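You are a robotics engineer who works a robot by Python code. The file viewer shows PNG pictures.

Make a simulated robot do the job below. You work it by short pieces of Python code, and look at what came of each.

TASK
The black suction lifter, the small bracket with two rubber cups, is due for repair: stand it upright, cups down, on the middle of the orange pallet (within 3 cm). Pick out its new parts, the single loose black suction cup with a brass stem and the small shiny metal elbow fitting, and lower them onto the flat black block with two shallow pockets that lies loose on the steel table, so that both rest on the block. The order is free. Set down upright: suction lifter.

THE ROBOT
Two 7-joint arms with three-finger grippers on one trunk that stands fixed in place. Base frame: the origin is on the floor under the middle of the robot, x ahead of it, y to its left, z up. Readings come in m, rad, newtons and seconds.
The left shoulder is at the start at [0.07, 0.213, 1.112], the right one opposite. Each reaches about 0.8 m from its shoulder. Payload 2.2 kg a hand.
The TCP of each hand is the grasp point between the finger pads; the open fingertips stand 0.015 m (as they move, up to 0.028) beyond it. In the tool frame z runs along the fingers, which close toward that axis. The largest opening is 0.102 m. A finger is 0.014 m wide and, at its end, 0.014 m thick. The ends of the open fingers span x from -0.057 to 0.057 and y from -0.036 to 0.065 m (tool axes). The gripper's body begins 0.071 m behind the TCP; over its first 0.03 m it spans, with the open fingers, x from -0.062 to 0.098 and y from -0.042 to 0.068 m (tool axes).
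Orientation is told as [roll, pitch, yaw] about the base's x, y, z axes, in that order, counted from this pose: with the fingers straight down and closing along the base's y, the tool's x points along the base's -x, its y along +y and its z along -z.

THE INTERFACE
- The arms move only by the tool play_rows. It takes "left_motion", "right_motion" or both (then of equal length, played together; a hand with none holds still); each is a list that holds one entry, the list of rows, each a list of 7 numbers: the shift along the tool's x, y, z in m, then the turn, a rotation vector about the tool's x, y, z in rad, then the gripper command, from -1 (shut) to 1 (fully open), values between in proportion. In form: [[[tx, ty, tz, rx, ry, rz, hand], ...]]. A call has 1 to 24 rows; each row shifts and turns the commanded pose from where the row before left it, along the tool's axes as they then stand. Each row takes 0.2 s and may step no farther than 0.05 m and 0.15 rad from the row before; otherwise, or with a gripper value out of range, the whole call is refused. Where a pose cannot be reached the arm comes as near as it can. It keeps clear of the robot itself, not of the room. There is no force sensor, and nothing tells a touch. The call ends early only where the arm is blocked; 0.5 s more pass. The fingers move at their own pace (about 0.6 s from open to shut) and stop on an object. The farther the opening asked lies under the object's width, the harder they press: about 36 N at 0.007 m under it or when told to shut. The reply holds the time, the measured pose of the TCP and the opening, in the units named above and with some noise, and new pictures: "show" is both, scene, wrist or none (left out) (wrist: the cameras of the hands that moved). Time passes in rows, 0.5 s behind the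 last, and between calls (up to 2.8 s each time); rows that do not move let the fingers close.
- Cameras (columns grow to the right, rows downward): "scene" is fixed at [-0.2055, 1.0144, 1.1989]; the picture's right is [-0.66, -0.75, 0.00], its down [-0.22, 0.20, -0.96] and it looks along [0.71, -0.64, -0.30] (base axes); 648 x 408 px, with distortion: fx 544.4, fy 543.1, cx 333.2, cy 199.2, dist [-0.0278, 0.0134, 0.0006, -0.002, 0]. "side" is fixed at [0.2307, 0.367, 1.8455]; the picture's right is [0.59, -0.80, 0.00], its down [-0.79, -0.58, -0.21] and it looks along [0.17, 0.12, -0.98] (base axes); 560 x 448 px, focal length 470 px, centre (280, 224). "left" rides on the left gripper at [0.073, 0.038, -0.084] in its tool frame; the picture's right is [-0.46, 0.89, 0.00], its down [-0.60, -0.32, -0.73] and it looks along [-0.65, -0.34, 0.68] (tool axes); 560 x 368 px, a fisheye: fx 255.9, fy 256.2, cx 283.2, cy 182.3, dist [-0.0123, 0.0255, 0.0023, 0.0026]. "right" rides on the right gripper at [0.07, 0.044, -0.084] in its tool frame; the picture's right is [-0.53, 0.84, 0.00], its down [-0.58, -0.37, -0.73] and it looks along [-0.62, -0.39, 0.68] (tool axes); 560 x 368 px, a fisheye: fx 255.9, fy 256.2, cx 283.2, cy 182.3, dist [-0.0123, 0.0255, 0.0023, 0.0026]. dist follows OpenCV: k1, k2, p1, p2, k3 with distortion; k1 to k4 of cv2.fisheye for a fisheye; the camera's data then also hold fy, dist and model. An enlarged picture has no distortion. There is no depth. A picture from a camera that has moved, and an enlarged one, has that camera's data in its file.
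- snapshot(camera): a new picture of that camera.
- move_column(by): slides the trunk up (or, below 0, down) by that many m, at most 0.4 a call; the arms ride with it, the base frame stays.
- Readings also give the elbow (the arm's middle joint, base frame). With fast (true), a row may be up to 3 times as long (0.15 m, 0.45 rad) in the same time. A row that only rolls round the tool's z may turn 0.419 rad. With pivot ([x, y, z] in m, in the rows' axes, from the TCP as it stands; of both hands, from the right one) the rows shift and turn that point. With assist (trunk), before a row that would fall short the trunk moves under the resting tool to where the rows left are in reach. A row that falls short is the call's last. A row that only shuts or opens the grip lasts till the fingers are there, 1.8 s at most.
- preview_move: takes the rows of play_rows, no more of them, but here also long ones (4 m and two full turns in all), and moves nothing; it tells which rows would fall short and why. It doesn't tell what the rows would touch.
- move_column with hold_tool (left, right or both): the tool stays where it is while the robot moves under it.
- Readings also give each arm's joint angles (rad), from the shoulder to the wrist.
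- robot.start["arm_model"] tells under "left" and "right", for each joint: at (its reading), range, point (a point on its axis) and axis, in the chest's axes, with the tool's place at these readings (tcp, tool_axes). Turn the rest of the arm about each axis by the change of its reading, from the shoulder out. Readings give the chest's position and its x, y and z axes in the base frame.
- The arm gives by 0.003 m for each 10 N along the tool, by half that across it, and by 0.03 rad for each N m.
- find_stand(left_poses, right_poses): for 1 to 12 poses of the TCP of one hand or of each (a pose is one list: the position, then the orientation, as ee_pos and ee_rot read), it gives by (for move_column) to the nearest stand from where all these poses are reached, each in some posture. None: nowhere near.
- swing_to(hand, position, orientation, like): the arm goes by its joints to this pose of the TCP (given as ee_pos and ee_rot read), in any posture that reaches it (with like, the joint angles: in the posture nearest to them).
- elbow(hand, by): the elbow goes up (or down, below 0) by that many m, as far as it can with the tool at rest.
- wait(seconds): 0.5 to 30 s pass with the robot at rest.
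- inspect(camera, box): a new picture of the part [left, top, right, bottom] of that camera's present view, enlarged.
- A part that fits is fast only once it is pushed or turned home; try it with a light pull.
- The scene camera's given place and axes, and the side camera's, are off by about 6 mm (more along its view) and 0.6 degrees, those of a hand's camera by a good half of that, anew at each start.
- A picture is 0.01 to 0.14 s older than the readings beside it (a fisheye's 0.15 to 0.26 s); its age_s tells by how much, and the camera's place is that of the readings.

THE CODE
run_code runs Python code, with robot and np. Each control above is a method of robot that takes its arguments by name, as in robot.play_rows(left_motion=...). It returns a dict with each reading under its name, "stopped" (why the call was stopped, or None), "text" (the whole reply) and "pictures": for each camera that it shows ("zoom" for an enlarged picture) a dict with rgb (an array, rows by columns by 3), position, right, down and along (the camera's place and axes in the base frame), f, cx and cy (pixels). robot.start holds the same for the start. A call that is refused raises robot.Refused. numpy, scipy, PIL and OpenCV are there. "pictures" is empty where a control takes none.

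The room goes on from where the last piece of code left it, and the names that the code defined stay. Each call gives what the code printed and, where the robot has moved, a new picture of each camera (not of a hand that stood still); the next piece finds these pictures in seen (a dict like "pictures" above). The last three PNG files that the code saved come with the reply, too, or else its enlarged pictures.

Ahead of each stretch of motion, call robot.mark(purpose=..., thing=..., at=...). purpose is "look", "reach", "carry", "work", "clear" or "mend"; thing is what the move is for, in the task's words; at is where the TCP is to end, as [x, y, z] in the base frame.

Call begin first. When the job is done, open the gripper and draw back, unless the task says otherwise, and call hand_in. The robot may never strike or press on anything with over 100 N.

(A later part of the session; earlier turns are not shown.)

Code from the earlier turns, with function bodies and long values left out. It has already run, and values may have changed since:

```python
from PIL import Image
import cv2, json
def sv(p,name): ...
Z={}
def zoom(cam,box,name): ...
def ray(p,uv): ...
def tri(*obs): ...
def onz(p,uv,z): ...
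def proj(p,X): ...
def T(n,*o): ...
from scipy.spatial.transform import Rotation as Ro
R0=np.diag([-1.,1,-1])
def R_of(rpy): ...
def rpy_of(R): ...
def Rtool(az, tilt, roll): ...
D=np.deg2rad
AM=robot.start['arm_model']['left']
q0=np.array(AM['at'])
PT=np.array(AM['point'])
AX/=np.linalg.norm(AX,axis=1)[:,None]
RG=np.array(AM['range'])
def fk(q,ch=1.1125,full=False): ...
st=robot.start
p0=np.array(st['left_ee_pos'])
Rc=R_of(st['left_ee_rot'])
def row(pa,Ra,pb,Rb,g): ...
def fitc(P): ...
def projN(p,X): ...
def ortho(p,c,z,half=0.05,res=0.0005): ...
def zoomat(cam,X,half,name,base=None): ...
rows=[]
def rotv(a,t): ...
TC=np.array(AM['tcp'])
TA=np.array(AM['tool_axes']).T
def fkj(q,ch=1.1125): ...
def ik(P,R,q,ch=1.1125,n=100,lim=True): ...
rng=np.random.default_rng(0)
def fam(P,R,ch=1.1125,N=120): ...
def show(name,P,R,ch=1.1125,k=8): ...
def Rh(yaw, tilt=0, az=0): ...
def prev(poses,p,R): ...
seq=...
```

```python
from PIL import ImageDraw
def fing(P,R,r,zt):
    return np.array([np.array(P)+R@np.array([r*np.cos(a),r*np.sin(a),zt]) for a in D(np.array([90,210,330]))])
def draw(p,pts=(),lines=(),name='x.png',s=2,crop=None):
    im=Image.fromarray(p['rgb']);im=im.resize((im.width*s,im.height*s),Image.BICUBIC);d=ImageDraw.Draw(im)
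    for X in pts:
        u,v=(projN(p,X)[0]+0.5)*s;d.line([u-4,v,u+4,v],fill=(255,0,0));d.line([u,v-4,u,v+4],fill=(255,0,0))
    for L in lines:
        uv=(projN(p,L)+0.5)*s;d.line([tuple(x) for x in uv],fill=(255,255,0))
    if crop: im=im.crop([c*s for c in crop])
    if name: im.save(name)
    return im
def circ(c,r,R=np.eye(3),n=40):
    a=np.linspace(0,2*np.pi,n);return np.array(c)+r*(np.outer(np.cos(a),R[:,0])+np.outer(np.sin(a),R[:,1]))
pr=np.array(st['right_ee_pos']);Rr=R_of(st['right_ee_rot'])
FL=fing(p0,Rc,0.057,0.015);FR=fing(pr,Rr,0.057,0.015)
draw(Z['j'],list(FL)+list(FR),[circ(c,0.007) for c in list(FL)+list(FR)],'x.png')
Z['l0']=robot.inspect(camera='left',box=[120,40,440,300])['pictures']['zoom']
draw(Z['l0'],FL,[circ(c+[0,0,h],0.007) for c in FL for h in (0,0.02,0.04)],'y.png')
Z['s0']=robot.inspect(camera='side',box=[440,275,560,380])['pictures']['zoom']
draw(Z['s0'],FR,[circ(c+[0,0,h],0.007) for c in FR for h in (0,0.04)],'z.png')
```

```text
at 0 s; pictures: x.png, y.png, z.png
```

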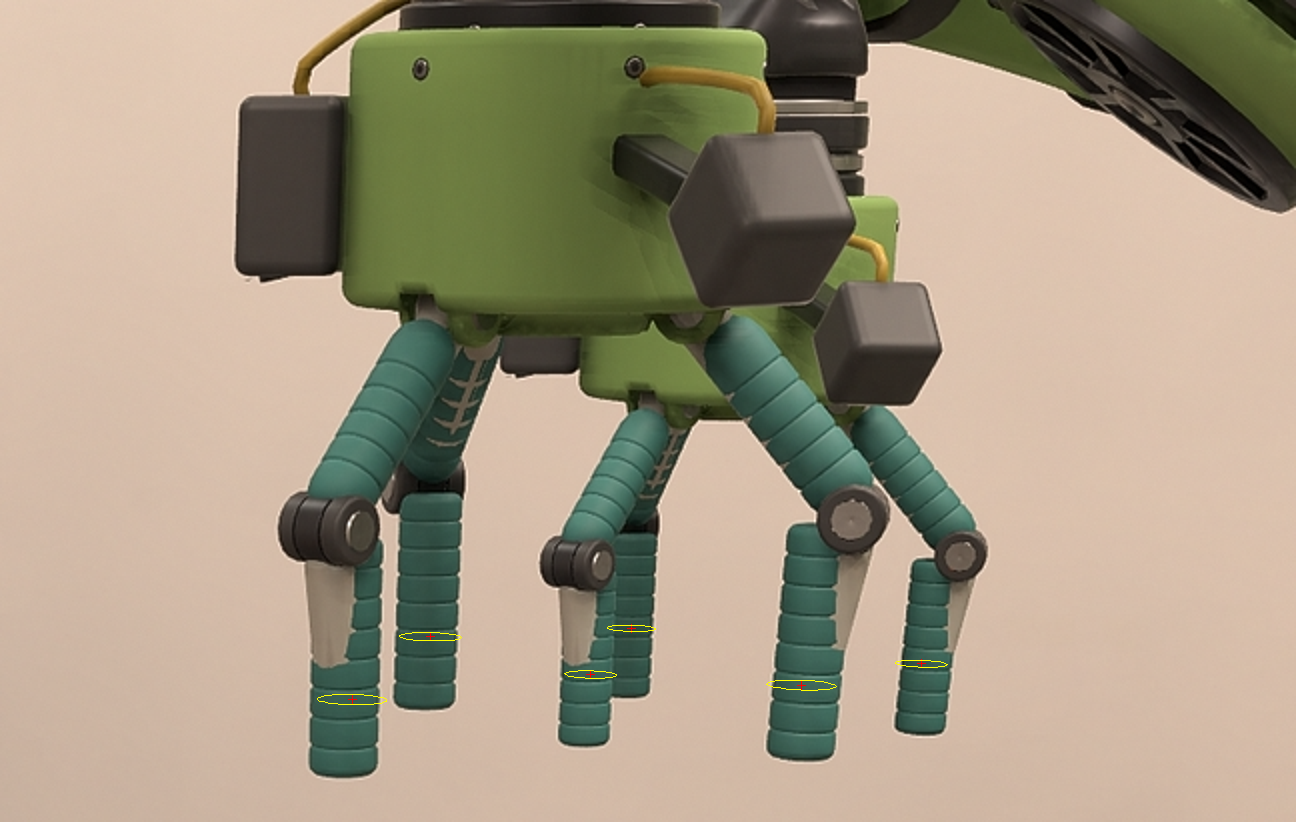

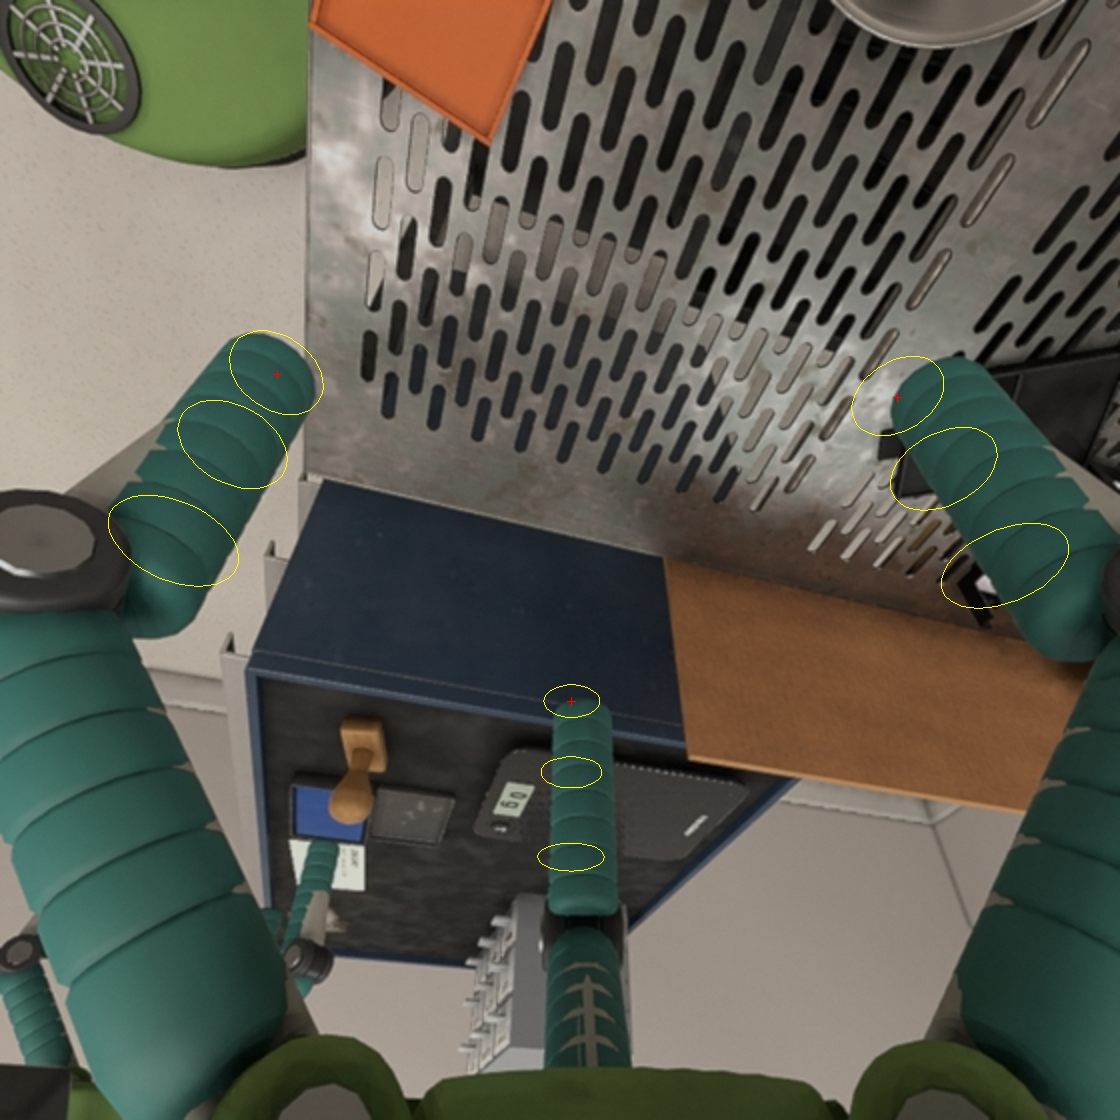

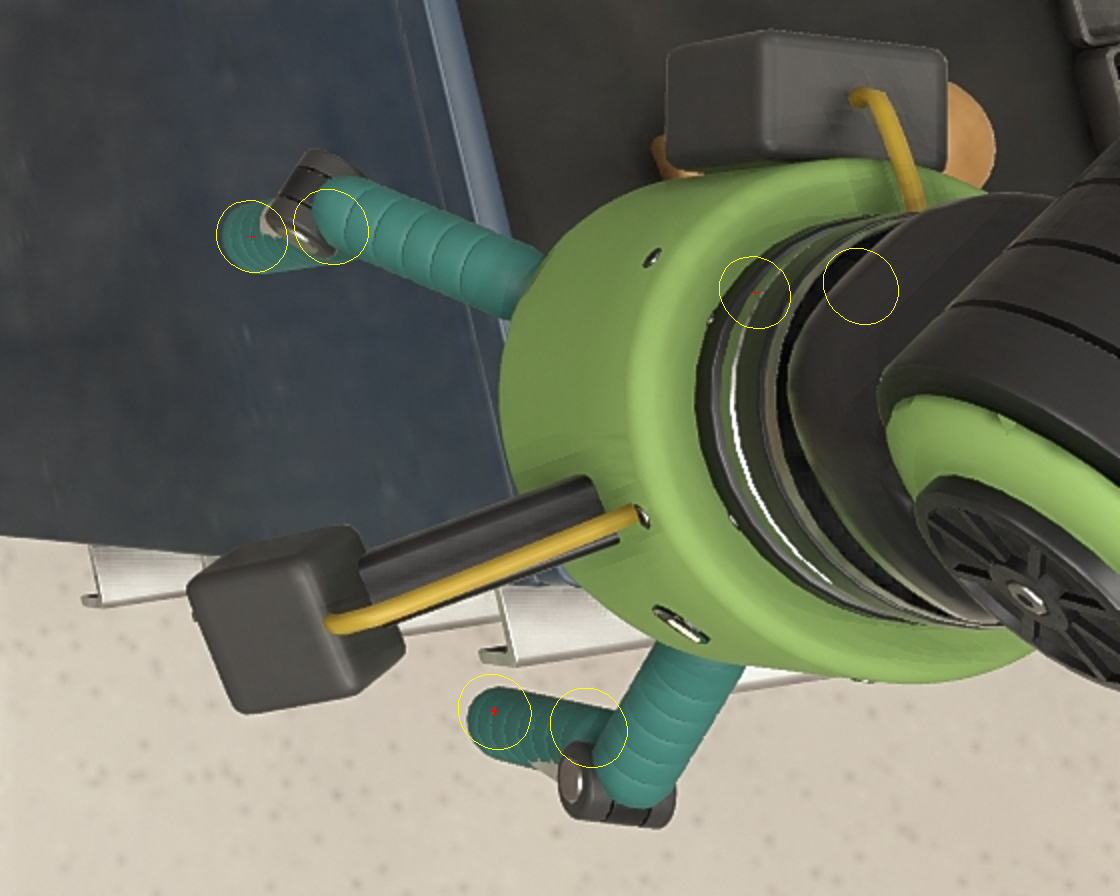

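```python
Z['l1']=robot.inspect(camera='left',box=[190,0,310,90])['pictures']['zoom'];draw(Z['l1'],name='x.png')
Z['l2']=robot.inspect(camera='left',box=[370,0,550,190])['pictures']['zoom'];draw(Z['l2'],name='y.png')
Z['s1']=robot.inspect(camera='side',box=[215,110,430,282])['pictures']['zoom'];draw(Z['s1'],name='z.png')
for k in ('l0','l1','l2'):print({a:b for a,b in Z[k].items() if a!='rgb'})
```

```text
{'position': array([0.2269, 0.3889, 1.1799]), 'right': array([0.4642, 0.8858, 0.0006]), 'down': array([ 0.6041, -0.3171,  0.7311]), 'along': array([ 0.6478, -0.339 , -0.6823]), 'f': 341.1, 'cx': 287.3, 'cy': 305.8, 'age_s': 0.236}
{'position': array([0.2269, 0.3889, 1.1799]), 'right': array([0.4642, 0.8858, 0.0006]), 'down': array([ 0.6041, -0.3171,  0.7311]), 'along': array([ 0.6478, -0.339 , -0.6823]), 'f': 944.8, 'cx': 439.8, 'cy': 888.6, 'age_s': 0.236}
{'position': array([0.2269, 0.3889, 1.1799]), 'right': array([0.4642, 0.8858, 0.0006]), 'down': array([ 0.6041, -0.3171,  0.7311]), 'along': array([ 0.6478, -0.339 , -0.6823]), 'f': 255.5, 'cx': 11.9, 'cy': 547.8, 'age_s': 0.236}
at 0 s; pictures: x.png, y.png, z.png
```

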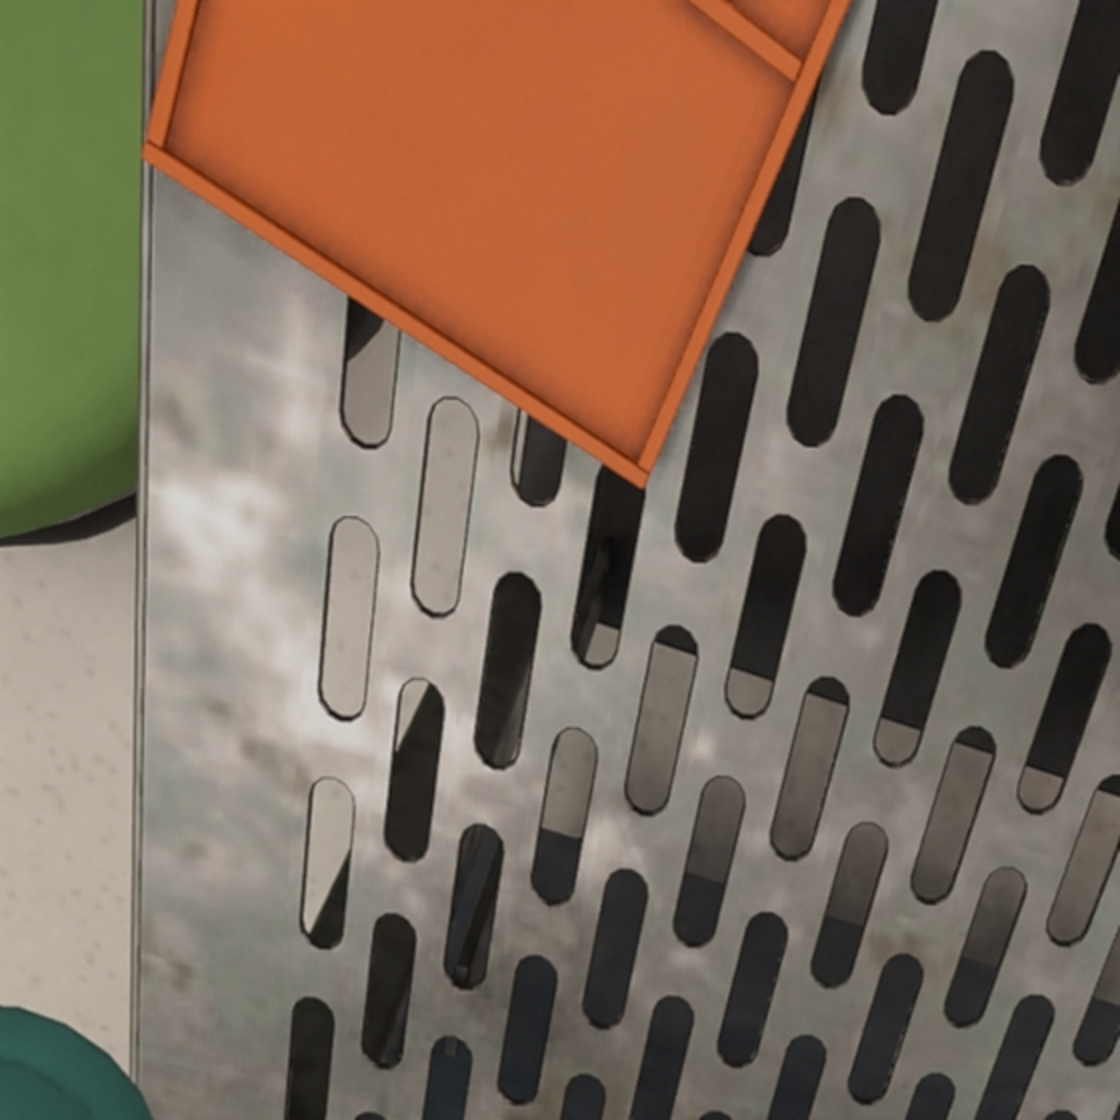

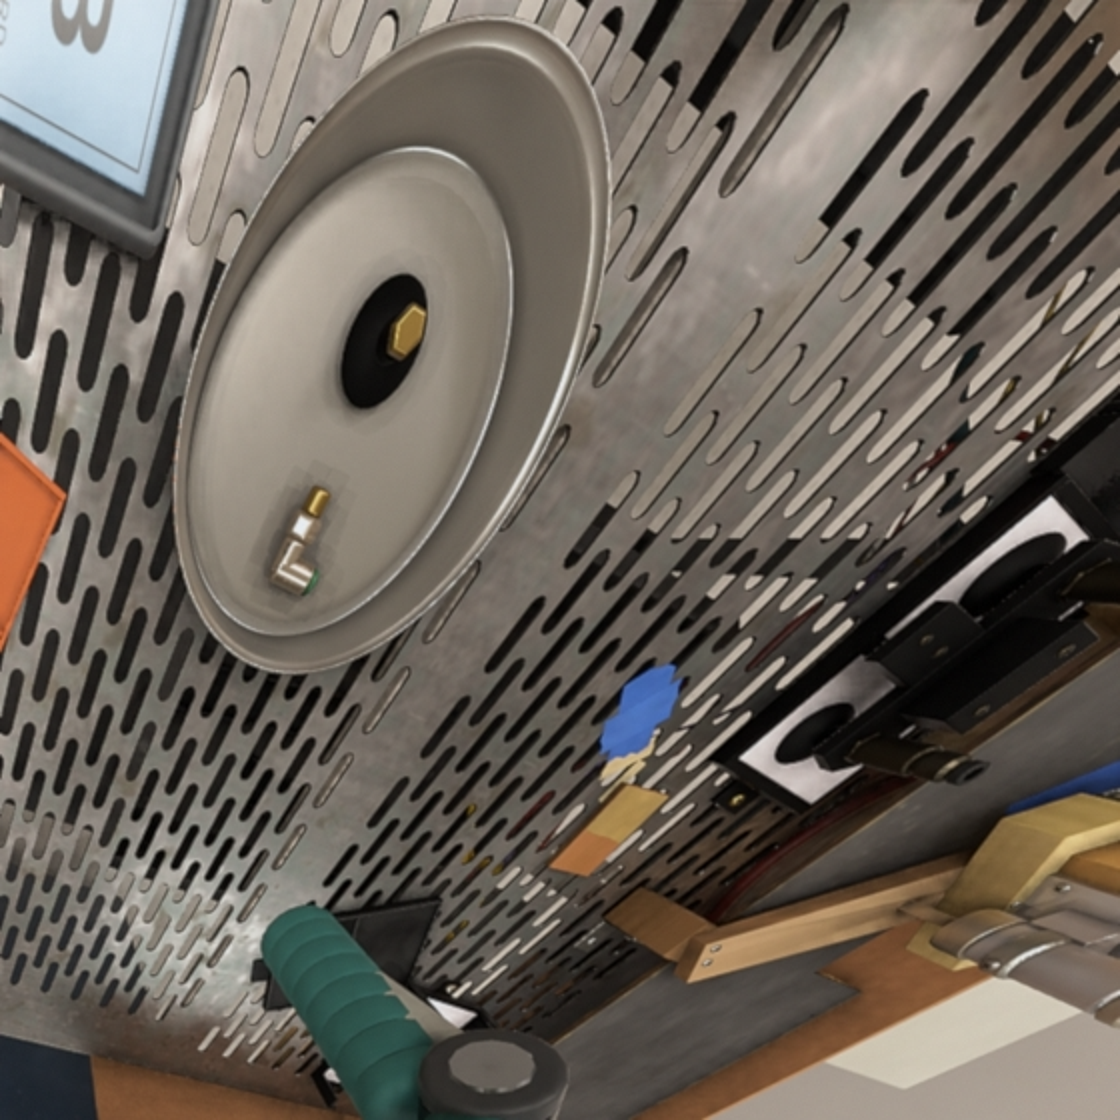

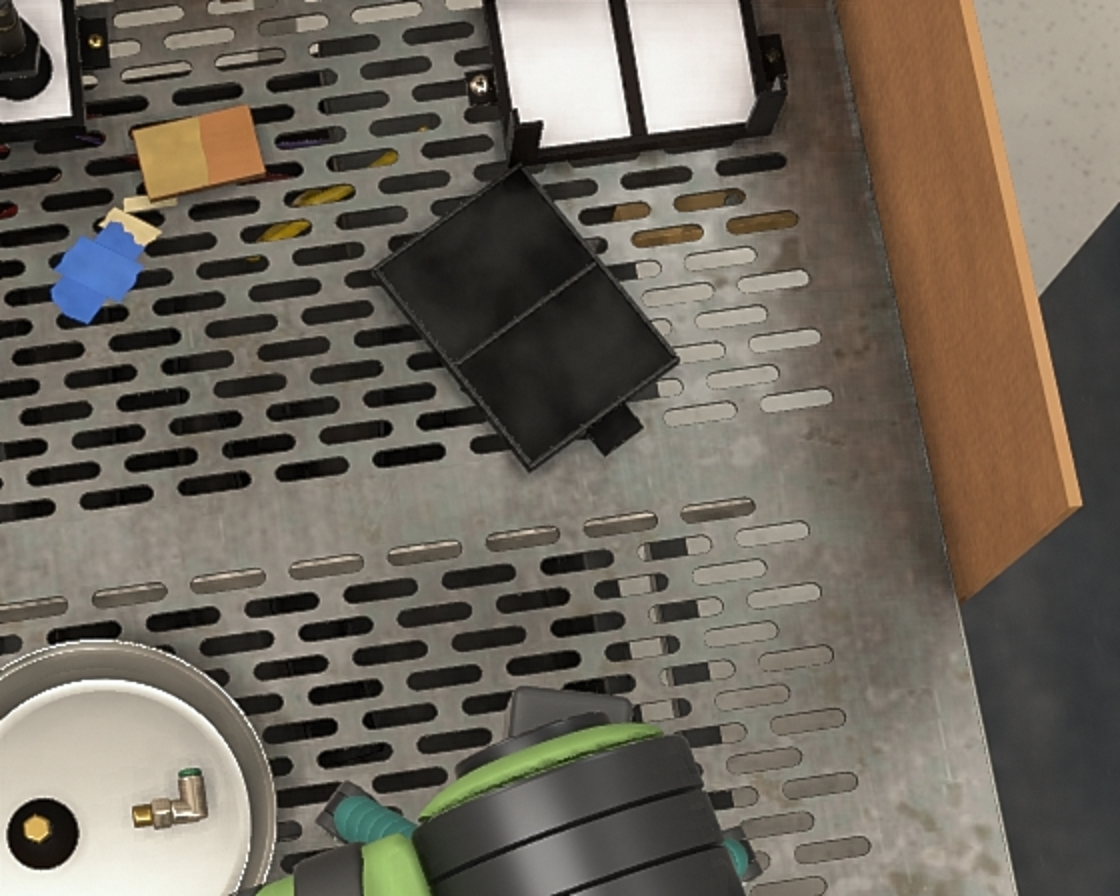

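```python
from scipy.optimize import least_squares
from scipy import ndimage as ndi
def camof(p):
    for k in ('scene','side'):
        if np.linalg.norm(p['position']-robot.start['pictures'][k]['position'])<1e-3: return k
    return 'left'
CORR={k:np.zeros(6) for k in('scene','side','left')}
def cor(p,C=None):
    C=C or CORR;c=C[camof(p)];M=np.c_[p['right'],p['down'],p['along']];M2=M@cv2.Rodrigues(np.array(c[3:]))[0]
    q=dict(p);q['position']=p['position']+M@c[:3];q['right'],q['down'],q['along']=M2.T;return q
def h(x,y):return (x/2-0.25,y/2-0.25)
OBS={'palFL':[('h',(411,354)),('g',(477,114)),('l1',h(143,158))],
'palFR':[('g',(199,80)),('l1',h(643,488)),('l0',h(489,145))],
'palNL':[('h',(110,324)),('g',(474,297))],
'palNR':[('g',(161,252)),('l2',h(66,495))],
'cup':[('n',(160,224)),('m',(308,236)),('l2',h(409,331))],
'stemR':[('k',(329,138)),('d',(312,39)),('l2',h(972,770))],
'stemL':[('k',(96,163)),('d',(186,150))],
'scrR':[('k',(267,180)),('d',(274,163)),('l2',h(981,710))],
'scrL':[('k',(188,187)),('d',(231,205)),('l2',h(1065,652))],
'tab1':[('k',(246,291)),('d',(351,262)),('l2',h(941,651))],
'tab2':[('k',(248,333)),('d',(400,265)),('l2',h(928,640))],
'blk1':[('c',(137,288)),('f',(236,309)),('l2',h(438,899))],
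'blk2':[('c',(243,212)),('f',(179,226))],'blk3':[('c',(356,351)),('f',(450,180))],'blk4':[('c',(249,430)),('f',(523,255))],
'hscrew':[('k',(472,208)),('l2',h(737,800))],
'board':[('s1',h(1068,505)),('l0',h(689,760)),('l',(414,121))],
'press':[('o',(86,93)),('l',(217,25))],
'brass':[('n',(331,203)),('m',(302,187)),('l2',h(322,491))]}
def rays(p,uv):
    uv=np.asarray(uv,float).reshape(-1,2);f=p['f'];fy=p.get('fy',f)
    if 'dist' in p: return np.array([ray(p,x)[1] for x in uv])
    d=np.outer((uv[:,0]-p['cx'])/f,p['right'])+np.outer((uv[:,1]-p['cy'])/fy,p['down'])+p['along'];return d/np.linalg.norm(d,axis=1)[:,None]
def fsd(p,uv,P,R,r,zt,idx,rad=0.007,rd=0.0015):
    # least signed distance of the pixel's ray from finger idx
    d=rays(p,uv)@R;o=(p['position']-P)@R;a=D(np.array([90,210,330]))[idx];c=np.c_[r*np.cos(a),r*np.sin(a)]
    t0=((c-o[:2])*d[:,:2]).sum(1)/(d[:,:2]**2).sum(1);w=0.012/np.linalg.norm(d[:,:2],axis=1)
    t=t0[:,None]+w[:,None]*np.linspace(-1,1,121);X=o+t[...,None]*d[:,None,:]
    a_=np.linalg.norm(X[...,:2]-c[:,None,:],axis=2)-(rad-rd);b_=X[...,2]-(zt-rd)
    return (np.hypot(np.maximum(a_,0),np.maximum(b_,0))+np.minimum(np.maximum(a_,b_),0)-rd).min(1)
def tealedge(p):
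    im=p['rgb'].astype(float);t=ndi.gaussian_filter((im[...,1]+im[...,2])/2-im[...,0],0.8)
    m=(t>14)&(im[...,1]>im[...,2]-3);m=ndi.binary_opening(ndi.binary_closing(m,iterations=2),iterations=2)
    cs,_=cv2.findContours(m.astype(np.uint8),cv2.RETR_LIST,cv2.CHAIN_APPROX_NONE);return np.vstack([c[:,0,:] for c in cs if len(c)>30]).astype(float)
def snap(name,pts):
    E=tealedge(Z[name]);out=[]
    for x in pts:
        i=np.argmin(np.linalg.norm(E-x,axis=1));out.append(E[i] if np.linalg.norm(E[i]-x)<4 else x)
    return np.array(out,float)
FO=[] # (image, P, R, r, zt, idx, pixels)
def addf(name,P,R,r,zt,lists,two=True,sn=True):
    pts=[];idx=[]
    for i,L in lists.items():
        for x in L: pts.append(h(*x) if two else x);idx.append(i)
    pts=np.array(pts,float)
    FO.append([name,np.array(P),R,r,zt,np.array(idx),snap(name,pts) if sn else pts])
addf('l0',p0,Rc,0.057,0.015,{2:[(200,382),(175,418),(290,452),(240,540),(215,585),(285,338),(308,368),(250,333)],0:[(1000,390),(1055,460),(915,462),(965,545),(1005,610),(912,370),(950,356),(893,400)],1:[(553,730),(550,880),(612,730),(617,880),(582,700)]})
addf('j',p0,Rc,0.057,0.015,{0:[(310,690),(309,755),(379,690),(378,755),(343,777)],1:[(400,530),(395,690),(461,530),(455,690),(425,709)],2:[(785,560),(768,740),(839,680),(836,740),(801,760)]},sn=False)
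addf('j',pr,Rr,0.057,0.015,{0:[(560,690),(559,730),(610,690),(609,730),(584,746)],1:[(656,560),(650,680),(628,697)],2:[(909,600),(896,720),(947,680),(945,720),(921,735)]},sn=False)
addf('s0',pr,Rr,0.057,0.015,{0:[(222,240),(250,203),(262,273),(300,269)],2:[(467,718),(520,688),(580,700),(510,762)]},sn=False)
PLANE=[]
def ba(verbose=True):
    global CORR,PTS
    names=list(OBS);X0=np.array([tri(*[(cor(Z[a]),uv) for a,uv in OBS[n]])[0] for n in names])
    def un(x): return {k:x[6*i:6*i+6] for i,k in enumerate(('scene','side','left'))},x[18:18+2*len(FO)].reshape(-1,2),x[18+2*len(FO):].reshape(-1,3)
    used=set(a for n in names for a,_ in OBS[n])|set(f[0] for f in FO)
    def res(x,det=False):
        C,fp,X=un(x);ps={a:cor(Z[a],C) for a in used};r=[];info=[]
        for n,P in zip(names,X):
            for a,uv in OBS[n]:
                p=ps[a];o,d=ray(p,uv);e=np.cross(P-o,d);s=np.hypot(0.0004,np.linalg.norm(P-o)*1.2/p['f']);r+=list(e/s);info.append((n,a,round(np.linalg.norm(e)*1e3,1)))
        for (a,P,R,rr,zt,idx,uv),f in zip(FO,fp):
            e=fsd(ps[a],uv,P,R,rr+f[0],zt+f[1],idx);r+=list(e/(0.0006 if camof(Z[a])=='left' else 0.0015));r+=[f[0]/0.0005,f[1]/0.0005];info.append((a,'fing',np.round(e*1e3,1),np.round(f*1e3,1)))
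        for k,s in(('scene',1),('side',1),('left',0.55)):
            r+=list(C[k][:3]/(s*np.array([0.005,0.005,0.008])))+list(C[k][3:]/(s*0.008))
        for grp in PLANE:
            z=np.array([X[names.index(n),2] for n in grp]);r+=list((z-z.mean())/0.0004)
        return info if det else np.array(r)
    x=np.r_[CORR['scene'],CORR['side'],CORR['left'],np.zeros(2*len(FO)),X0.ravel()]
    s=least_squares(res,x,loss='soft_l1',x_scale=0.003,diff_step=None,max_nfev=30);C,fp,X=un(s.x);CORR=C;PTS=dict(zip(names,X))
    cov=np.linalg.inv(s.jac.T@s.jac);sd=np.sqrt(np.diag(cov))[18+2*len(FO):].reshape(-1,3)
    if verbose:
        print(C)
        for n,s_ in zip(names,sd):print(n,PTS[n],np.round(s_*1e3,1))
        print([i for i in res(s.x,True) if i[1]=='fing' or i[2]>1.2])
PLANE+=[['palFL','palFR','palNL','palNR'],['blk1','blk2','blk3','blk4'],['stemL','stemR'],['scrL','scrR'],['tab1','tab2']]
ba()
```

```text
{'scene': array([ 0.0014, -0.0034,  0.0008,  0.0142, -0.0004,  0.0002]), 'side': array([-0.0003, -0.0021, -0.0004, -0.0022, -0.0024, -0.0025]), 'left': array([-0.0013, -0.0025,  0.0053, -0.0033, -0.0077,  0.0009])}
palFL [0.2133 0.2686 0.8082] [1.2 1.1 1.6]
palFR [0.2829 0.3118 0.8082] [1.3 1.2 1.6]
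palNL [0.1538 0.3668 0.8083] [1.4 1.3 1.6]
palNR [0.2235 0.4091 0.8084] [1.5 1.6 1.6]
cup [0.2474 0.5377 0.8343] [1.4 1.7 1.6]
stemR [0.5145 0.7607 0.8865] [1.7 2.7 1.9]
stemL [0.4677 0.8112 0.8866] [1.7 2.8 1.9]
scrR [0.5009 0.7789 0.8597] [1.7 2.7 2. ]
scrL [0.4848 0.7966 0.8596] [1.7 2.8 2. ]
tab1 [0.4744 0.7707 0.8376] [1.6 2.7 2. ]
tab2 [0.464  0.7616 0.8376] [1.6 2.6 1.9]
blk1 [0.5336 0.5755 0.8064] [1.6 2.1 1.7]
blk2 [0.6142 0.5518 0.8066] [2.  2.1 1.7]
blk3 [0.5812 0.4418 0.8066] [1.7 1.7 1.7]
blk4 [0.5009 0.4659 0.8065] [1.5 1.8 1.7]
hscrew [0.548  0.7442 0.8024] [2.6 3.5 6.4]
board [0.5665 0.2823 0.9675] [1.8 1.5 2.3]
press [0.1961 0.8128 1.1711] [2.1 2.7 2. ]
brass [0.2753 0.5105 0.822 ] [1.3 1.6 1.6]
[('stemR', 'l2', np.float64(2.7)), ('blk1', 'l2', np.float64(2.4)), ('board', 'l0', np.float64(1.7)), ('board', 'l', np.float64(1.6)), ('l0', 'fing', array([-0.7, -0.9, -0.3, -0.7, -0.8, -0.3, -0.2, -0.7, -0.3, -0.5, -0.3,
       -0.8, -1. , -0. , -0.3, -0.1, -0. , -0.2, -0.1, -0.4,  0.7]), array([ 1.2, -0.2])), ('j', 'fing', array([ 0.5,  0.2, -0.6, -0.2,  0.3,  0. , -0.4, -0.5, -0.1, -0.1, -1.6,
       -0.8,  0.1,  0.5, -0. ]), array([0.6, 0. ])), ('j', 'fing', array([ 0.4,  0.1, -1. , -0.6,  0.3, -0.6, -0.2, -0. , -1.8, -0.9, -0.3,
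        0.1,  0.4]), array([0.5, 0.1])), ('s0', 'fing', array([ 0.7,  0.4, -0.5, -0.7,  0.2, -0.4, -0.9,  0.4]), array([0.5, 0. ]))]
at 0 s; pictures: none, as the robot has not moved
```

```python
from scipy.spatial.transform import Slerp
def gc(w): return float(np.clip(2*w/0.102-1,-1,1))
CMD={'p':p0.copy(),'R':Rc.copy(),'g':1.0}
def plan(wps,v=0.04,w=0.12,blend=0.03,vend=0.35,start=None):
    # wps: (position, rotation, grip); corners are rounded, speed eases in and out
    s=start or CMD;P=[s['p']]+[np.array(x[0],float) for x in wps];Rs=Ro.from_matrix([s['R']]+[x[1] for x in wps]);G=[s['g']]+[x[2] for x in wps]
    L=[max(np.linalg.norm(P[i+1]-P[i]),(Rs[i].inv()*Rs[i+1]).magnitude()*v/w,1e-4) for i in range(len(wps))];S=np.r_[0,np.cumsum(L)]
    n=2001;u=np.linspace(0,S[-1],n);X=np.c_[[np.interp(u,S,np.array(P)[:,k]) for k in range(3)]].T
    if len(wps)>1 and blend>0:
        k=min(n-2,max(1,int(blend/S[-1]*n/2)));Xp=np.vstack([2*X[0]-X[k:0:-1],X,2*X[-1]-X[-2:-k-2:-1]]);X=ndi.uniform_filter1d(Xp,2*k+1,axis=0)[k:-k]
    for N in range(1,80):
        sp=np.minimum(1,np.minimum(0.45+0.3*np.arange(N),vend+0.3*np.arange(N)[::-1]))
        if sp.sum()*v>=S[-1]:break
    t=np.minimum(np.cumsum(sp)/sp.sum()*S[-1],S[-1]);sl=Slerp(S,Rs)
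    return [(np.array([np.interp(a,u,X[:,k]) for k in range(3)]),sl(a).as_matrix(),float(np.interp(a,S,G))) for a in t]
def torows(poses):
    p,R=CMD['p'],CMD['R'];rows=[]
    for P,Rn,g in poses: rows.append([float(x) for x in row(p,R,P,Rn,g)]);p,R=P,Rn
    return rows
LAST={}
def play(poses,check=True,**kw):
    rows=torows(poses)
    if check:
        t=robot.preview_move(left_motion=[rows[:24]])['text']
        if 'every row' not in t: print('NOT PLAYED:',t);return None
    for i in range(0,len(rows),24):
        r=robot.play_rows(left_motion=[rows[i:i+24]],**kw);P,R,g=poses[min(i+23,len(rows)-1)];CMD.update(p=np.array(P),R=R,g=g);LAST.update(r)
        if r['stopped']: print('STOPPED',r['stopped'],r['text']);break
    print(len(rows),'rows; t',r['t'],'pos',r['left_ee_pos'],'err mm',np.round((np.array(r['left_ee_pos'])-CMD['p'])*1e3,1),'rot err',np.round(Ro.from_matrix(R_of(r['left_ee_rot'])@CMD['R'].T).as_rotvec(),3),'w',r['left_gripper_width'],'q',r['left_joint angles'],'elbow',r['left_elbow'],'chest',r['chest position'])
    return r
tgt=[0.2474,0.5377,0.905]
robot.mark(purpose='reach',thing='loose black suction cup',at=[0.2474,0.5377,0.85])
r=play(plan([([0.252,0.525,0.96],Rh(82),gc(0.04)),(tgt,Rh(82),gc(0.036))],blend=0.06))
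```

```text
16 rows; t 4.0 pos [0.2458, 0.5363, 0.9057] err mm [-1.6 -1.4  0.7] rot err [-0.003 -0.003 -0.003] w 0.0339 q [0.712, 2.121, -1.089, 1.972, -1.281, 1.154, -1.817] elbow [-0.0064, 0.4863, 1.2243] chest [-0.0002, 0.0004, 1.1128]
at 4 s; pictures: scene, left, side
```

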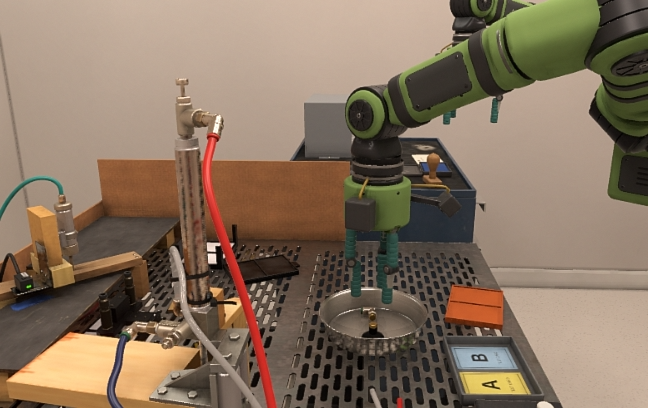

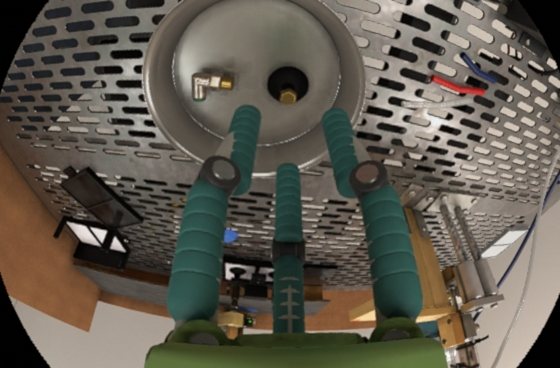

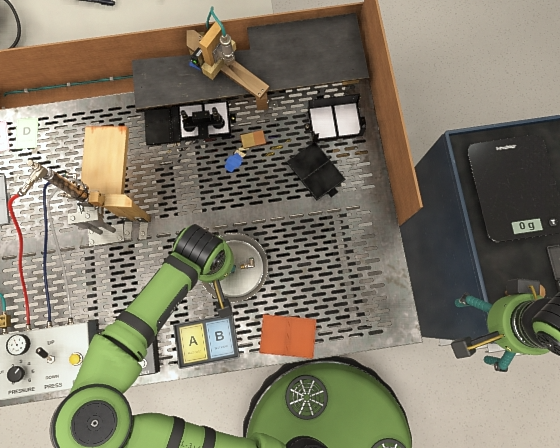

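```python
def meas(n=6):
    P=[];Rm=[];W=[]
    for _ in range(n):
        r=robot.snapshot(camera='left')
        if 'left_ee_pos' not in r: print(r.keys());return None
        P.append(r['left_ee_pos']);Rm.append(R_of(r['left_ee_rot']));W.append(r['left_gripper_width'])
    return np.mean(P,0),Ro.from_matrix(Rm).mean().as_matrix(),np.mean(W)
m=meas();print(m)
def insp(cam,box,name):
    Z[name]=robot.inspect(camera=cam,box=box)['pictures']['zoom'];return Z[name]
insp('left',[180,40,380,220],'l3');insp('scene',[320,255,420,350],'m2');insp('left',[40,150,330,320],'l4')
for k in('l3','l4'):print(Z[k]['position'],Z[k]['along'])
print(seen['left']['position'],seen['left']['along'])
P1=np.array(LAST['left_ee_pos']);R1=R_of(LAST['left_ee_rot']);F=fing(P1,R1,0.0339/2+0.0075,0.0278)
draw(cor(Z['l3']),[PTS['cup'],PTS['brass']],[circ(c+[0,0,hh],0.0073) for c in F for hh in (0,0.02)],'x.png')
draw(cor(Z['m2']),[PTS['cup'],PTS['brass']],[circ(c+[0,0,hh],0.0073) for c in F for hh in (0,0.02)],'y.png')
draw(cor(Z['l4']),list(PTS.values()),[],'z.png')
```

```text
dict_keys(['stopped', 'text', 'taken', 'pictures'])
None
[0.1963 0.4702 0.9905] [ 0.4301  0.5917 -0.6819]
[0.1963 0.4702 0.9905] [ 0.4301  0.5917 -0.6819]
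[0.1963 0.4702 0.9905] [ 0.4301  0.5917 -0.6819]
at 4 s; pictures: x.png, y.png, z.png
```

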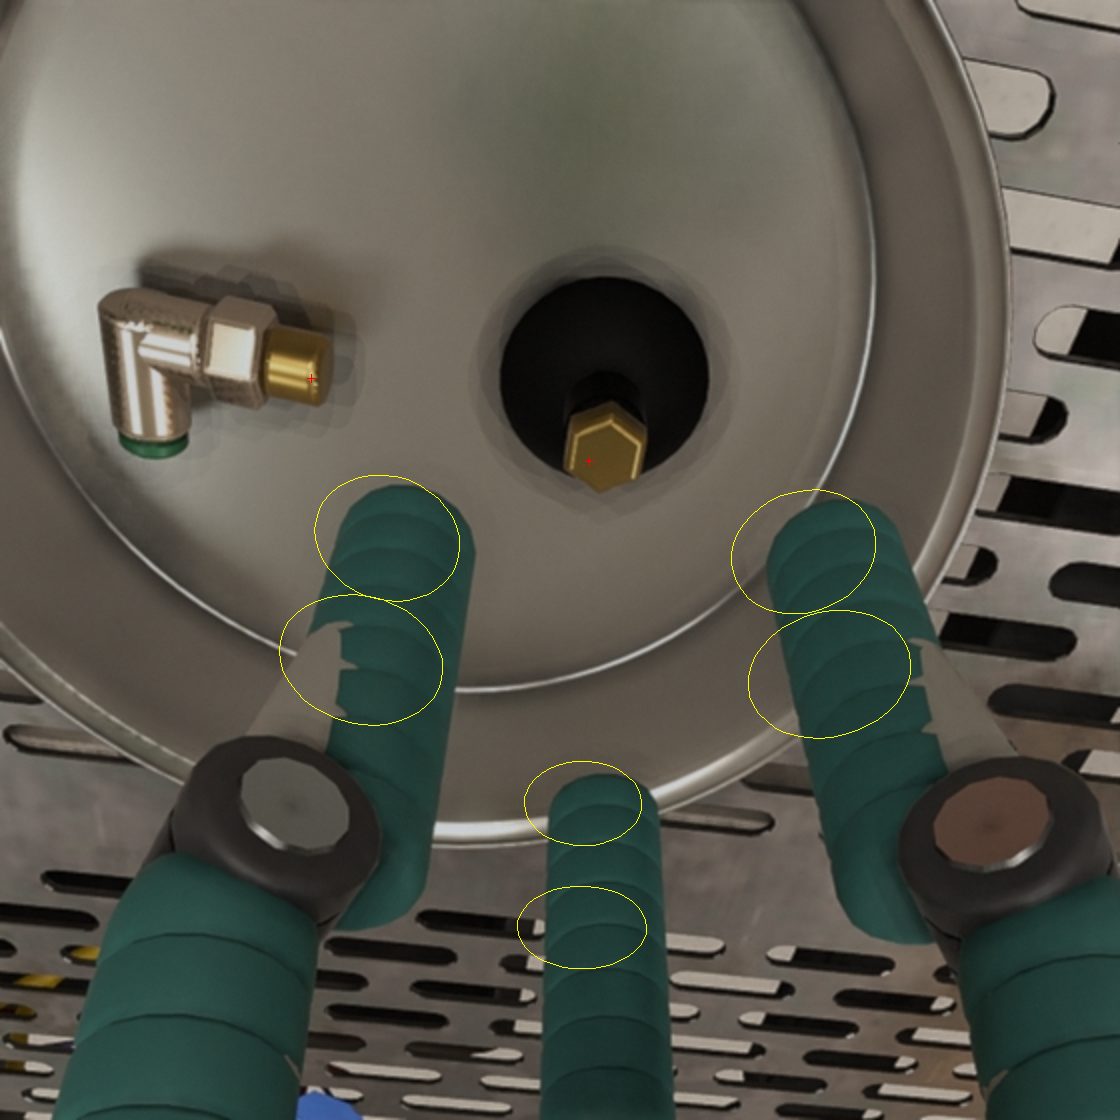

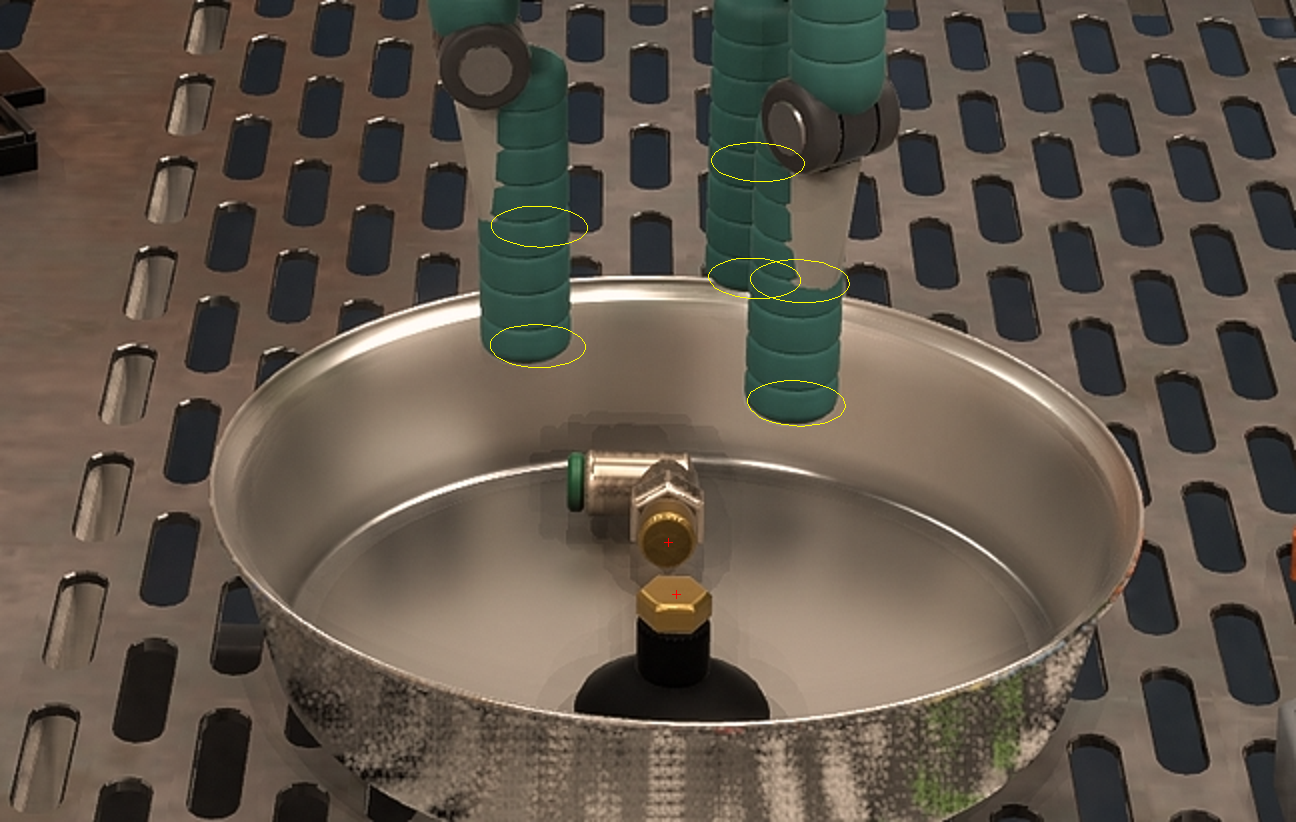

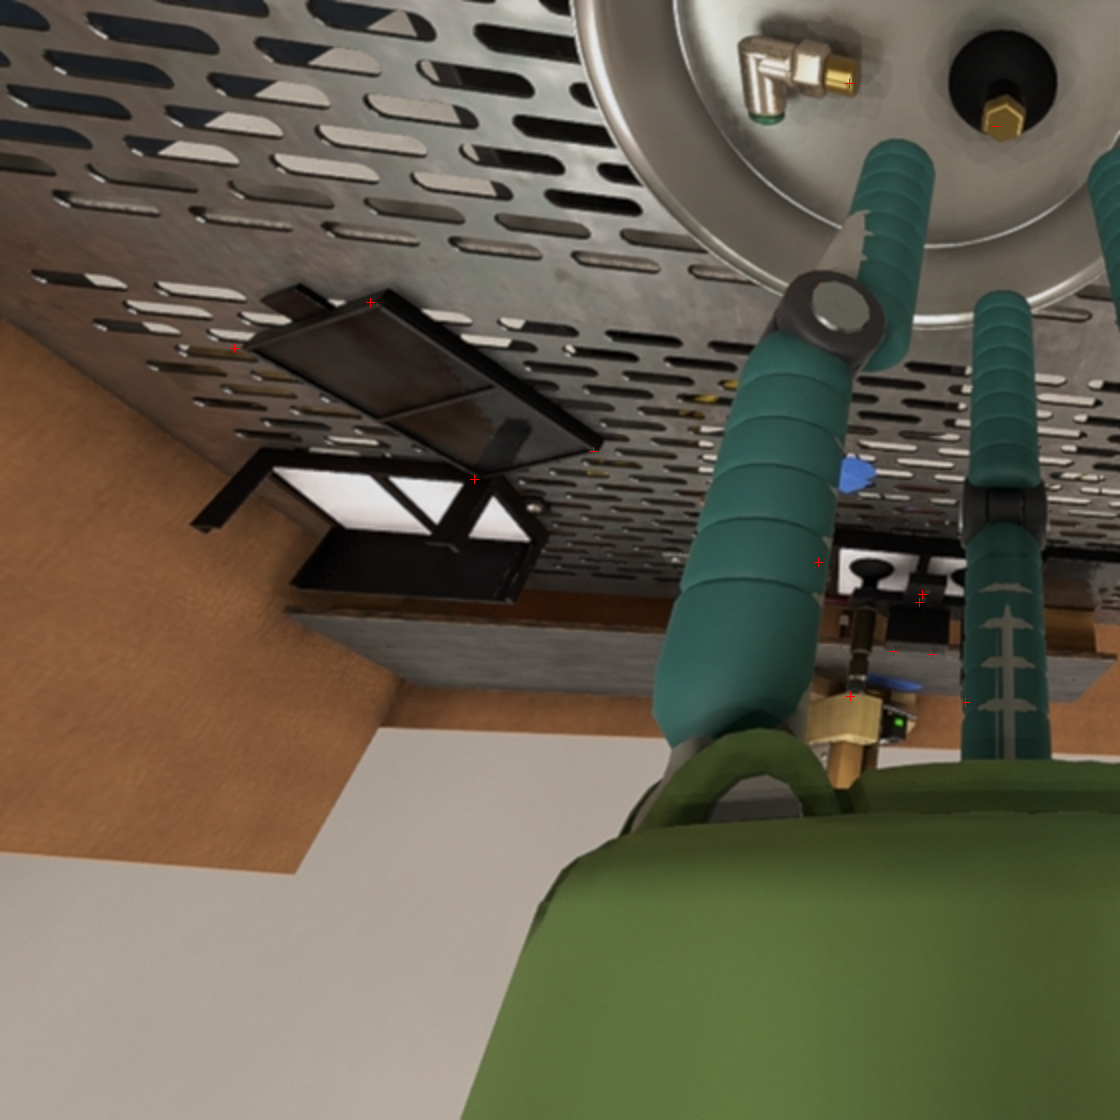

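```python
c0=robot.start['pictures']['left'];MC=Rc.T@np.c_[c0['right'],c0['down'],c0['along']];OC=np.array([0.073,0.038,-0.084])
U_,_,V_=np.linalg.svd(MC);MC=U_@V_
def toolof(p):
    R=np.c_[p['right'],p['down'],p['along']]@MC.T;U_,_,V_=np.linalg.svd(R);R=U_@V_;return p['position']-R@OC,R
print(toolof(c0)[0],p0,fkj(np.array(st['left_joint angles']))[0]);print(toolof(Z['l3'])[0],rpy_of(toolof(Z['l3'])[1]),P1,LAST['left_ee_rot'],fkj(np.array(LAST['left_joint angles']))[0])
# poses of the hand: name -> camera-derived pose, reading
POSE={'A':(*toolof(c0),p0,Rc),'B':(*toolof(Z['l3']),P1,R1)};DEL={}
def poseof(p):
    for k,v in POSE.items():
        if np.linalg.norm(toolof(p)[0]-v[0])<2e-4:return k
def dpose(k,DL):
    P,R=POSE[k][:2];d=DL.get(k,np.zeros(6));dR=cv2.Rodrigues(np.array(d[3:]))[0];return P+d[:3],dR@R,dR
PK={}
def cor(p,C=None,DL=None):
    C=C or CORR;DL=DEL if DL is None else DL;cam=camof(p);c=C[cam];M=np.c_[p['right'],p['down'],p['along']];o=p['position']
    if cam=='left':
        key=tuple(o)
        if PK.get(key) is None:PK[key]=poseof(p)
        k=PK[key]
        if k: P,R,dR=dpose(k,DL);o=P+dR@(o-POSE[k][0]);M=dR@M
    q=dict(p);q['position']=o+M@c[:3];q['right'],q['down'],q['along']=(M@cv2.Rodrigues(np.array(c[3:]))[0]).T;return q
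FO[0][1]='A';FO[1][1]='A'
def addf(name,k,w,zt,lists,two=True,sn=True):
    pts=[];idx=[]
    for i,L in lists.items():
        for x in L: pts.append(h(*x) if two else x);idx.append(i)
    pts=np.array(pts,float);FO.append([name,k,None,w/2+0.007,zt,np.array(idx),snap(name,pts) if sn else pts])
def ba(show=None):
    global CORR,PTS,DEL,FPAR
    names=list(OBS);X0=np.array([tri(*[(cor(Z[a]),uv) for a,uv in OBS[n]])[0] for n in names]);ks=list(POSE);n1=18+2*len(FO);n2=n1+6*len(ks)
    def un(x): return {k:x[6*i:6*i+6] for i,k in enumerate(('scene','side','left'))},x[18:n1].reshape(-1,2),dict(zip(ks,x[n1:n2].reshape(-1,6))),x[n2:].reshape(-1,3)
    used=set(a for n in names for a,_ in OBS[n])|set(f[0] for f in FO)
    def res(x,det=False):
        C,fp,DL,X=un(x);ps={a:cor(Z[a],C,DL) for a in used};r=[];info=[]
        for n,P in zip(names,X):
            for a,uv in OBS[n]:
                p=ps[a];o,d=ray(p,uv);v=P-o;e=v-d*(v@d);s=np.hypot(0.0004,np.linalg.norm(v)*1.2/p['f']);r+=list(e/s);info.append((n,a,float(round(np.linalg.norm(e)*1e3,1))))
        for (a,P,R,rr,zt,idx,uv),f in zip(FO,fp):
            if isinstance(P,str):P,R,_=dpose(P,DL)
            e=fsd(ps[a],uv,P,R,rr+f[0],zt+f[1],idx);r+=list(e/(0.0006 if R is not Rr else 0.0015));r+=[f[0]/0.0006,f[1]/0.0005];info.append((a,'fing',np.round([e.mean()*1e3,e.std()*1e3],1),np.round(f*1e3,1)))
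        for k,s in(('scene',1),('side',1),('left',0.55)):
            r+=list(C[k][:3]/(s*np.array([0.005,0.005,0.008])))+list(C[k][3:]/(s*0.008))
        for k in ks:
            P,R,_=dpose(k,DL);r+=list(DL[k][:3]/0.001)+list(DL[k][3:]/0.002)+list((P-POSE[k][2])/0.001)
        for grp in PLANE:
            z=np.array([X[names.index(n),2] for n in grp]);r+=list((z-z.mean())/0.0004)
        return info if det else np.array(r)
    x=np.r_[CORR['scene'],CORR['side'],CORR['left'],np.zeros(2*len(FO)),np.ravel([DEL.get(k,np.zeros(6)) for k in ks]),X0.ravel()]
    s=least_squares(res,x,loss='soft_l1',x_scale=0.003,max_nfev=15,ftol=1e-4);CORR,FPAR,DEL,X=un(s.x);PTS=dict(zip(names,X))
    sd=np.sqrt(np.diag(np.linalg.inv(s.jac.T@s.jac)))[n2:].reshape(-1,3)
    print(CORR,DEL)
    for n,s_ in zip(names,sd):
        if show is None or n in show:print(n,PTS[n],np.round(s_*1e3,1))
    print([i for i in res(s.x,True) if i[1]=='fing' or i[2]>1.2])
addf('l3','B',0.0345,0.0278,{2:[(337,530),(322,590),(474,560),(455,680),(435,820),(410,485),(365,497),(455,510)],0:[(768,570),(795,700),(820,830),(905,540),(930,620),(835,499),(790,520),(880,512)],1:[(548,830),(543,1000),(660,830),(669,1000),(603,773)]})
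addf('m2','B',0.0345,0.0278,{1:[(479,240),(481,330),(568,120),(571,320),(527,362)],0:[(747,320),(746,390),(841,320),(839,390),(792,422)],2:[(712,120),(707,250)]})
OBS['cup'].append(('l3',h(604,455)));OBS['brass'].append(('l3',h(325,370)))
OBS['blk4'].append(('l4',h(385,297)));OBS['blk3'].append(('l4',h(245,345)));OBS['blk1'].append(('l4',h(599,448)));OBS['blk2'].append(('l4',h(481,477)))
OBS['board'].append(('l4',h(297,874)))
OBS['green']=[('n',(433,119)),('m',(210,131)),('l3',h(153,447))]
OBS['cupbase']=[('n',(170.5,234.5)),('l3',h(604,378))]
ba()
```

```text
[0.2999 0.3509 1.0959] [0.3013 0.3515 1.0946] [0.3003 0.3511 1.0945]
[0.2446 0.5369 0.9065] [-0.0041  0.0015  1.4284] [0.2458 0.5363 0.9057] [-0.003, 0.003, 1.428] [0.2459 0.5371 0.9061]
{'scene': array([ 0.0041, -0.0028,  0.0025,  0.0151, -0.002 , -0.0013]), 'side': array([-0.0023, -0.0015,  0.0019, -0.0031, -0.0011, -0.0055]), 'left': array([-0.0026, -0.0025,  0.0024, -0.0063, -0.0072,  0.0005])} {'A': array([ 0.0006,  0.0002, -0.001 , -0.0012, -0.0004,  0.0009]), 'B': array([ 0.0002, -0.0002,  0.0003,  0.0005,  0.0002, -0.001 ])}
palFL [0.2128 0.2682 0.8092] [0.8 0.9 1.1]
palFR [0.2822 0.3111 0.8092] [1.  0.9 1.1]
palNL [0.1532 0.3661 0.8093] [0.9 0.9 1.1]
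palNR [0.2226 0.4085 0.8094] [1.2 1.3 1.1]
cup [0.246  0.5368 0.8351] [0.8 0.8 1.1]
stemR [0.5115 0.7597 0.887 ] [1.5 1.4 1.4]
stemL [0.4647 0.8099 0.8871] [1.4 1.5 1.4]
scrR [0.498  0.7777 0.8602] [1.4 1.4 1.5]
scrL [0.4819 0.7953 0.8602] [1.4 1.4 1.5]
tab1 [0.4716 0.7694 0.8382] [1.4 1.4 1.4]
tab2 [0.4613 0.7603 0.8383] [1.4 1.4 1.4]
blk1 [0.5312 0.575  0.8074] [1.4 1.1 1.3]
blk2 [0.6115 0.5515 0.8076] [1.7 1.2 1.3]
blk3 [0.579  0.4419 0.8076] [1.5 1.  1.3]
blk4 [0.4987 0.4658 0.8075] [1.3 1.  1.3]
hscrew [0.545  0.7432 0.8031] [2.5 2.8 6.6]
board [0.5582 0.2854 0.9779] [3.  1.3 2.6]
press [0.1941 0.8113 1.1704] [1.8 1.6 1.7]
brass [0.274  0.5094 0.8227] [0.8 0.8 1.1]
green [0.3041 0.5029 0.8196] [0.9 0.8 1.1]
cupbase [0.2457 0.5367 0.8128] [1.  1.1 2.8]
[('stemR', 'l2', 1.6), ('tab2', 'l2', 1.5), ('blk1', 'l2', 1.5), ('blk4', 'l4', 1.5), ('board', 's1', 2.9), ('board', 'l0', 3.3), ('board', 'l', 9.5), ('board', 'l4', 263.9), ('l0', 'fing', array([-0.3,  0.4]), array([ 1.9, -0. ])), ('j', 'fing', array([-0.2,  0.3]), array([0.9, 0.2])), ('j', 'fing', array([-0.4,  0.5]), array([ 0.5, -0. ])), ('s0', 'fing', array([0.3, 0.8]), array([0.7, 0.1])), ('l3', 'fing', array([-0.3,  0.3]), array([ 1.3, -0.1])), ('m2', 'fing', array([-0.6,  0.3]), array([ 0.8, -0.3]))]
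at 4 s; pictures: none, as the robot has not moved
```

```python
OBS['board'].pop();ba(['cup','green','brass'])
CMD['p']=dpose('B',DEL)[0];print(CMD['p'])
tg=np.r_[PTS['cup'][:2],PTS['cup'][2]+0.0165]
robot.mark(purpose='reach',thing='loose black suction cup',at=list(map(float,tg)))
ps=plan([(tg,Rh(82),gc(0.032))],v=0.025)
ps+=[(tg,Rh(82),gc(0.032)),(tg,Rh(82),gc(0.006))]
r=play(ps)
insp('scene',[330,275,420,350],'m3');insp('left',[220,90,360,230],'l5');draw(Z['m3'],name='x.png',s=1);draw(Z['l5'],name='y.png',s=1)
```

```text
{'scene': array([ 0.0033, -0.0035, -0.    ,  0.0139, -0.002 , -0.001 ]), 'side': array([-0.0006, -0.002 , -0.001 , -0.0028, -0.0022, -0.0042]), 'left': array([-0.0026, -0.0024,  0.0028, -0.0043, -0.0074,  0.0005])} {'A': array([ 0.001 ,  0.    , -0.0011, -0.001 , -0.0004,  0.0002]), 'B': array([ 0.0006, -0.    , -0.0001, -0.0001,  0.    , -0.0004])}
cup [0.2466 0.5371 0.8341] [0.8 0.8 1. ]
brass [0.2746 0.5097 0.8217] [0.8 0.8 1. ]
green [0.3048 0.5031 0.8186] [0.9 0.8 1. ]
[('stemR', 'l2', 2.2), ('blk1', 'l2', 2.0), ('blk4', 'l4', 1.5), ('board', 'l0', 2.2), ('board', 'l', 2.1), ('l0', 'fing', array([-0.3,  0.4]), array([ 1.7, -0. ])), ('j', 'fing', array([-0.2,  0.3]), array([1.1, 0.1])), ('j', 'fing', array([-0.3,  0.5]), array([0.6, 0. ])), ('s0', 'fing', array([-0.2,  0.4]), array([ 0.5, -0. ])), ('l3', 'fing', array([-0.4,  0.3]), array([ 1.2, -0.1])), ('m2', 'fing', array([-0.5,  0.4]), array([ 0.9, -0.1]))]
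[0.2452 0.5369 0.9065]
7 rows; t 6.1 pos [0.249, 0.5383, 0.8489] err mm [ 2.4  1.2 -1.7] rot err [-0.004 -0.002 -0.003] w 0.004 q [0.667, 2.028, -1.196, 1.948, -1.37, 1.014, -1.777] elbow [0.0109, 0.4964, 1.205] chest [-0.0002, 0.0004, 1.1128]
at 6 s; pictures: scene, left, side, x.png, y.png
```

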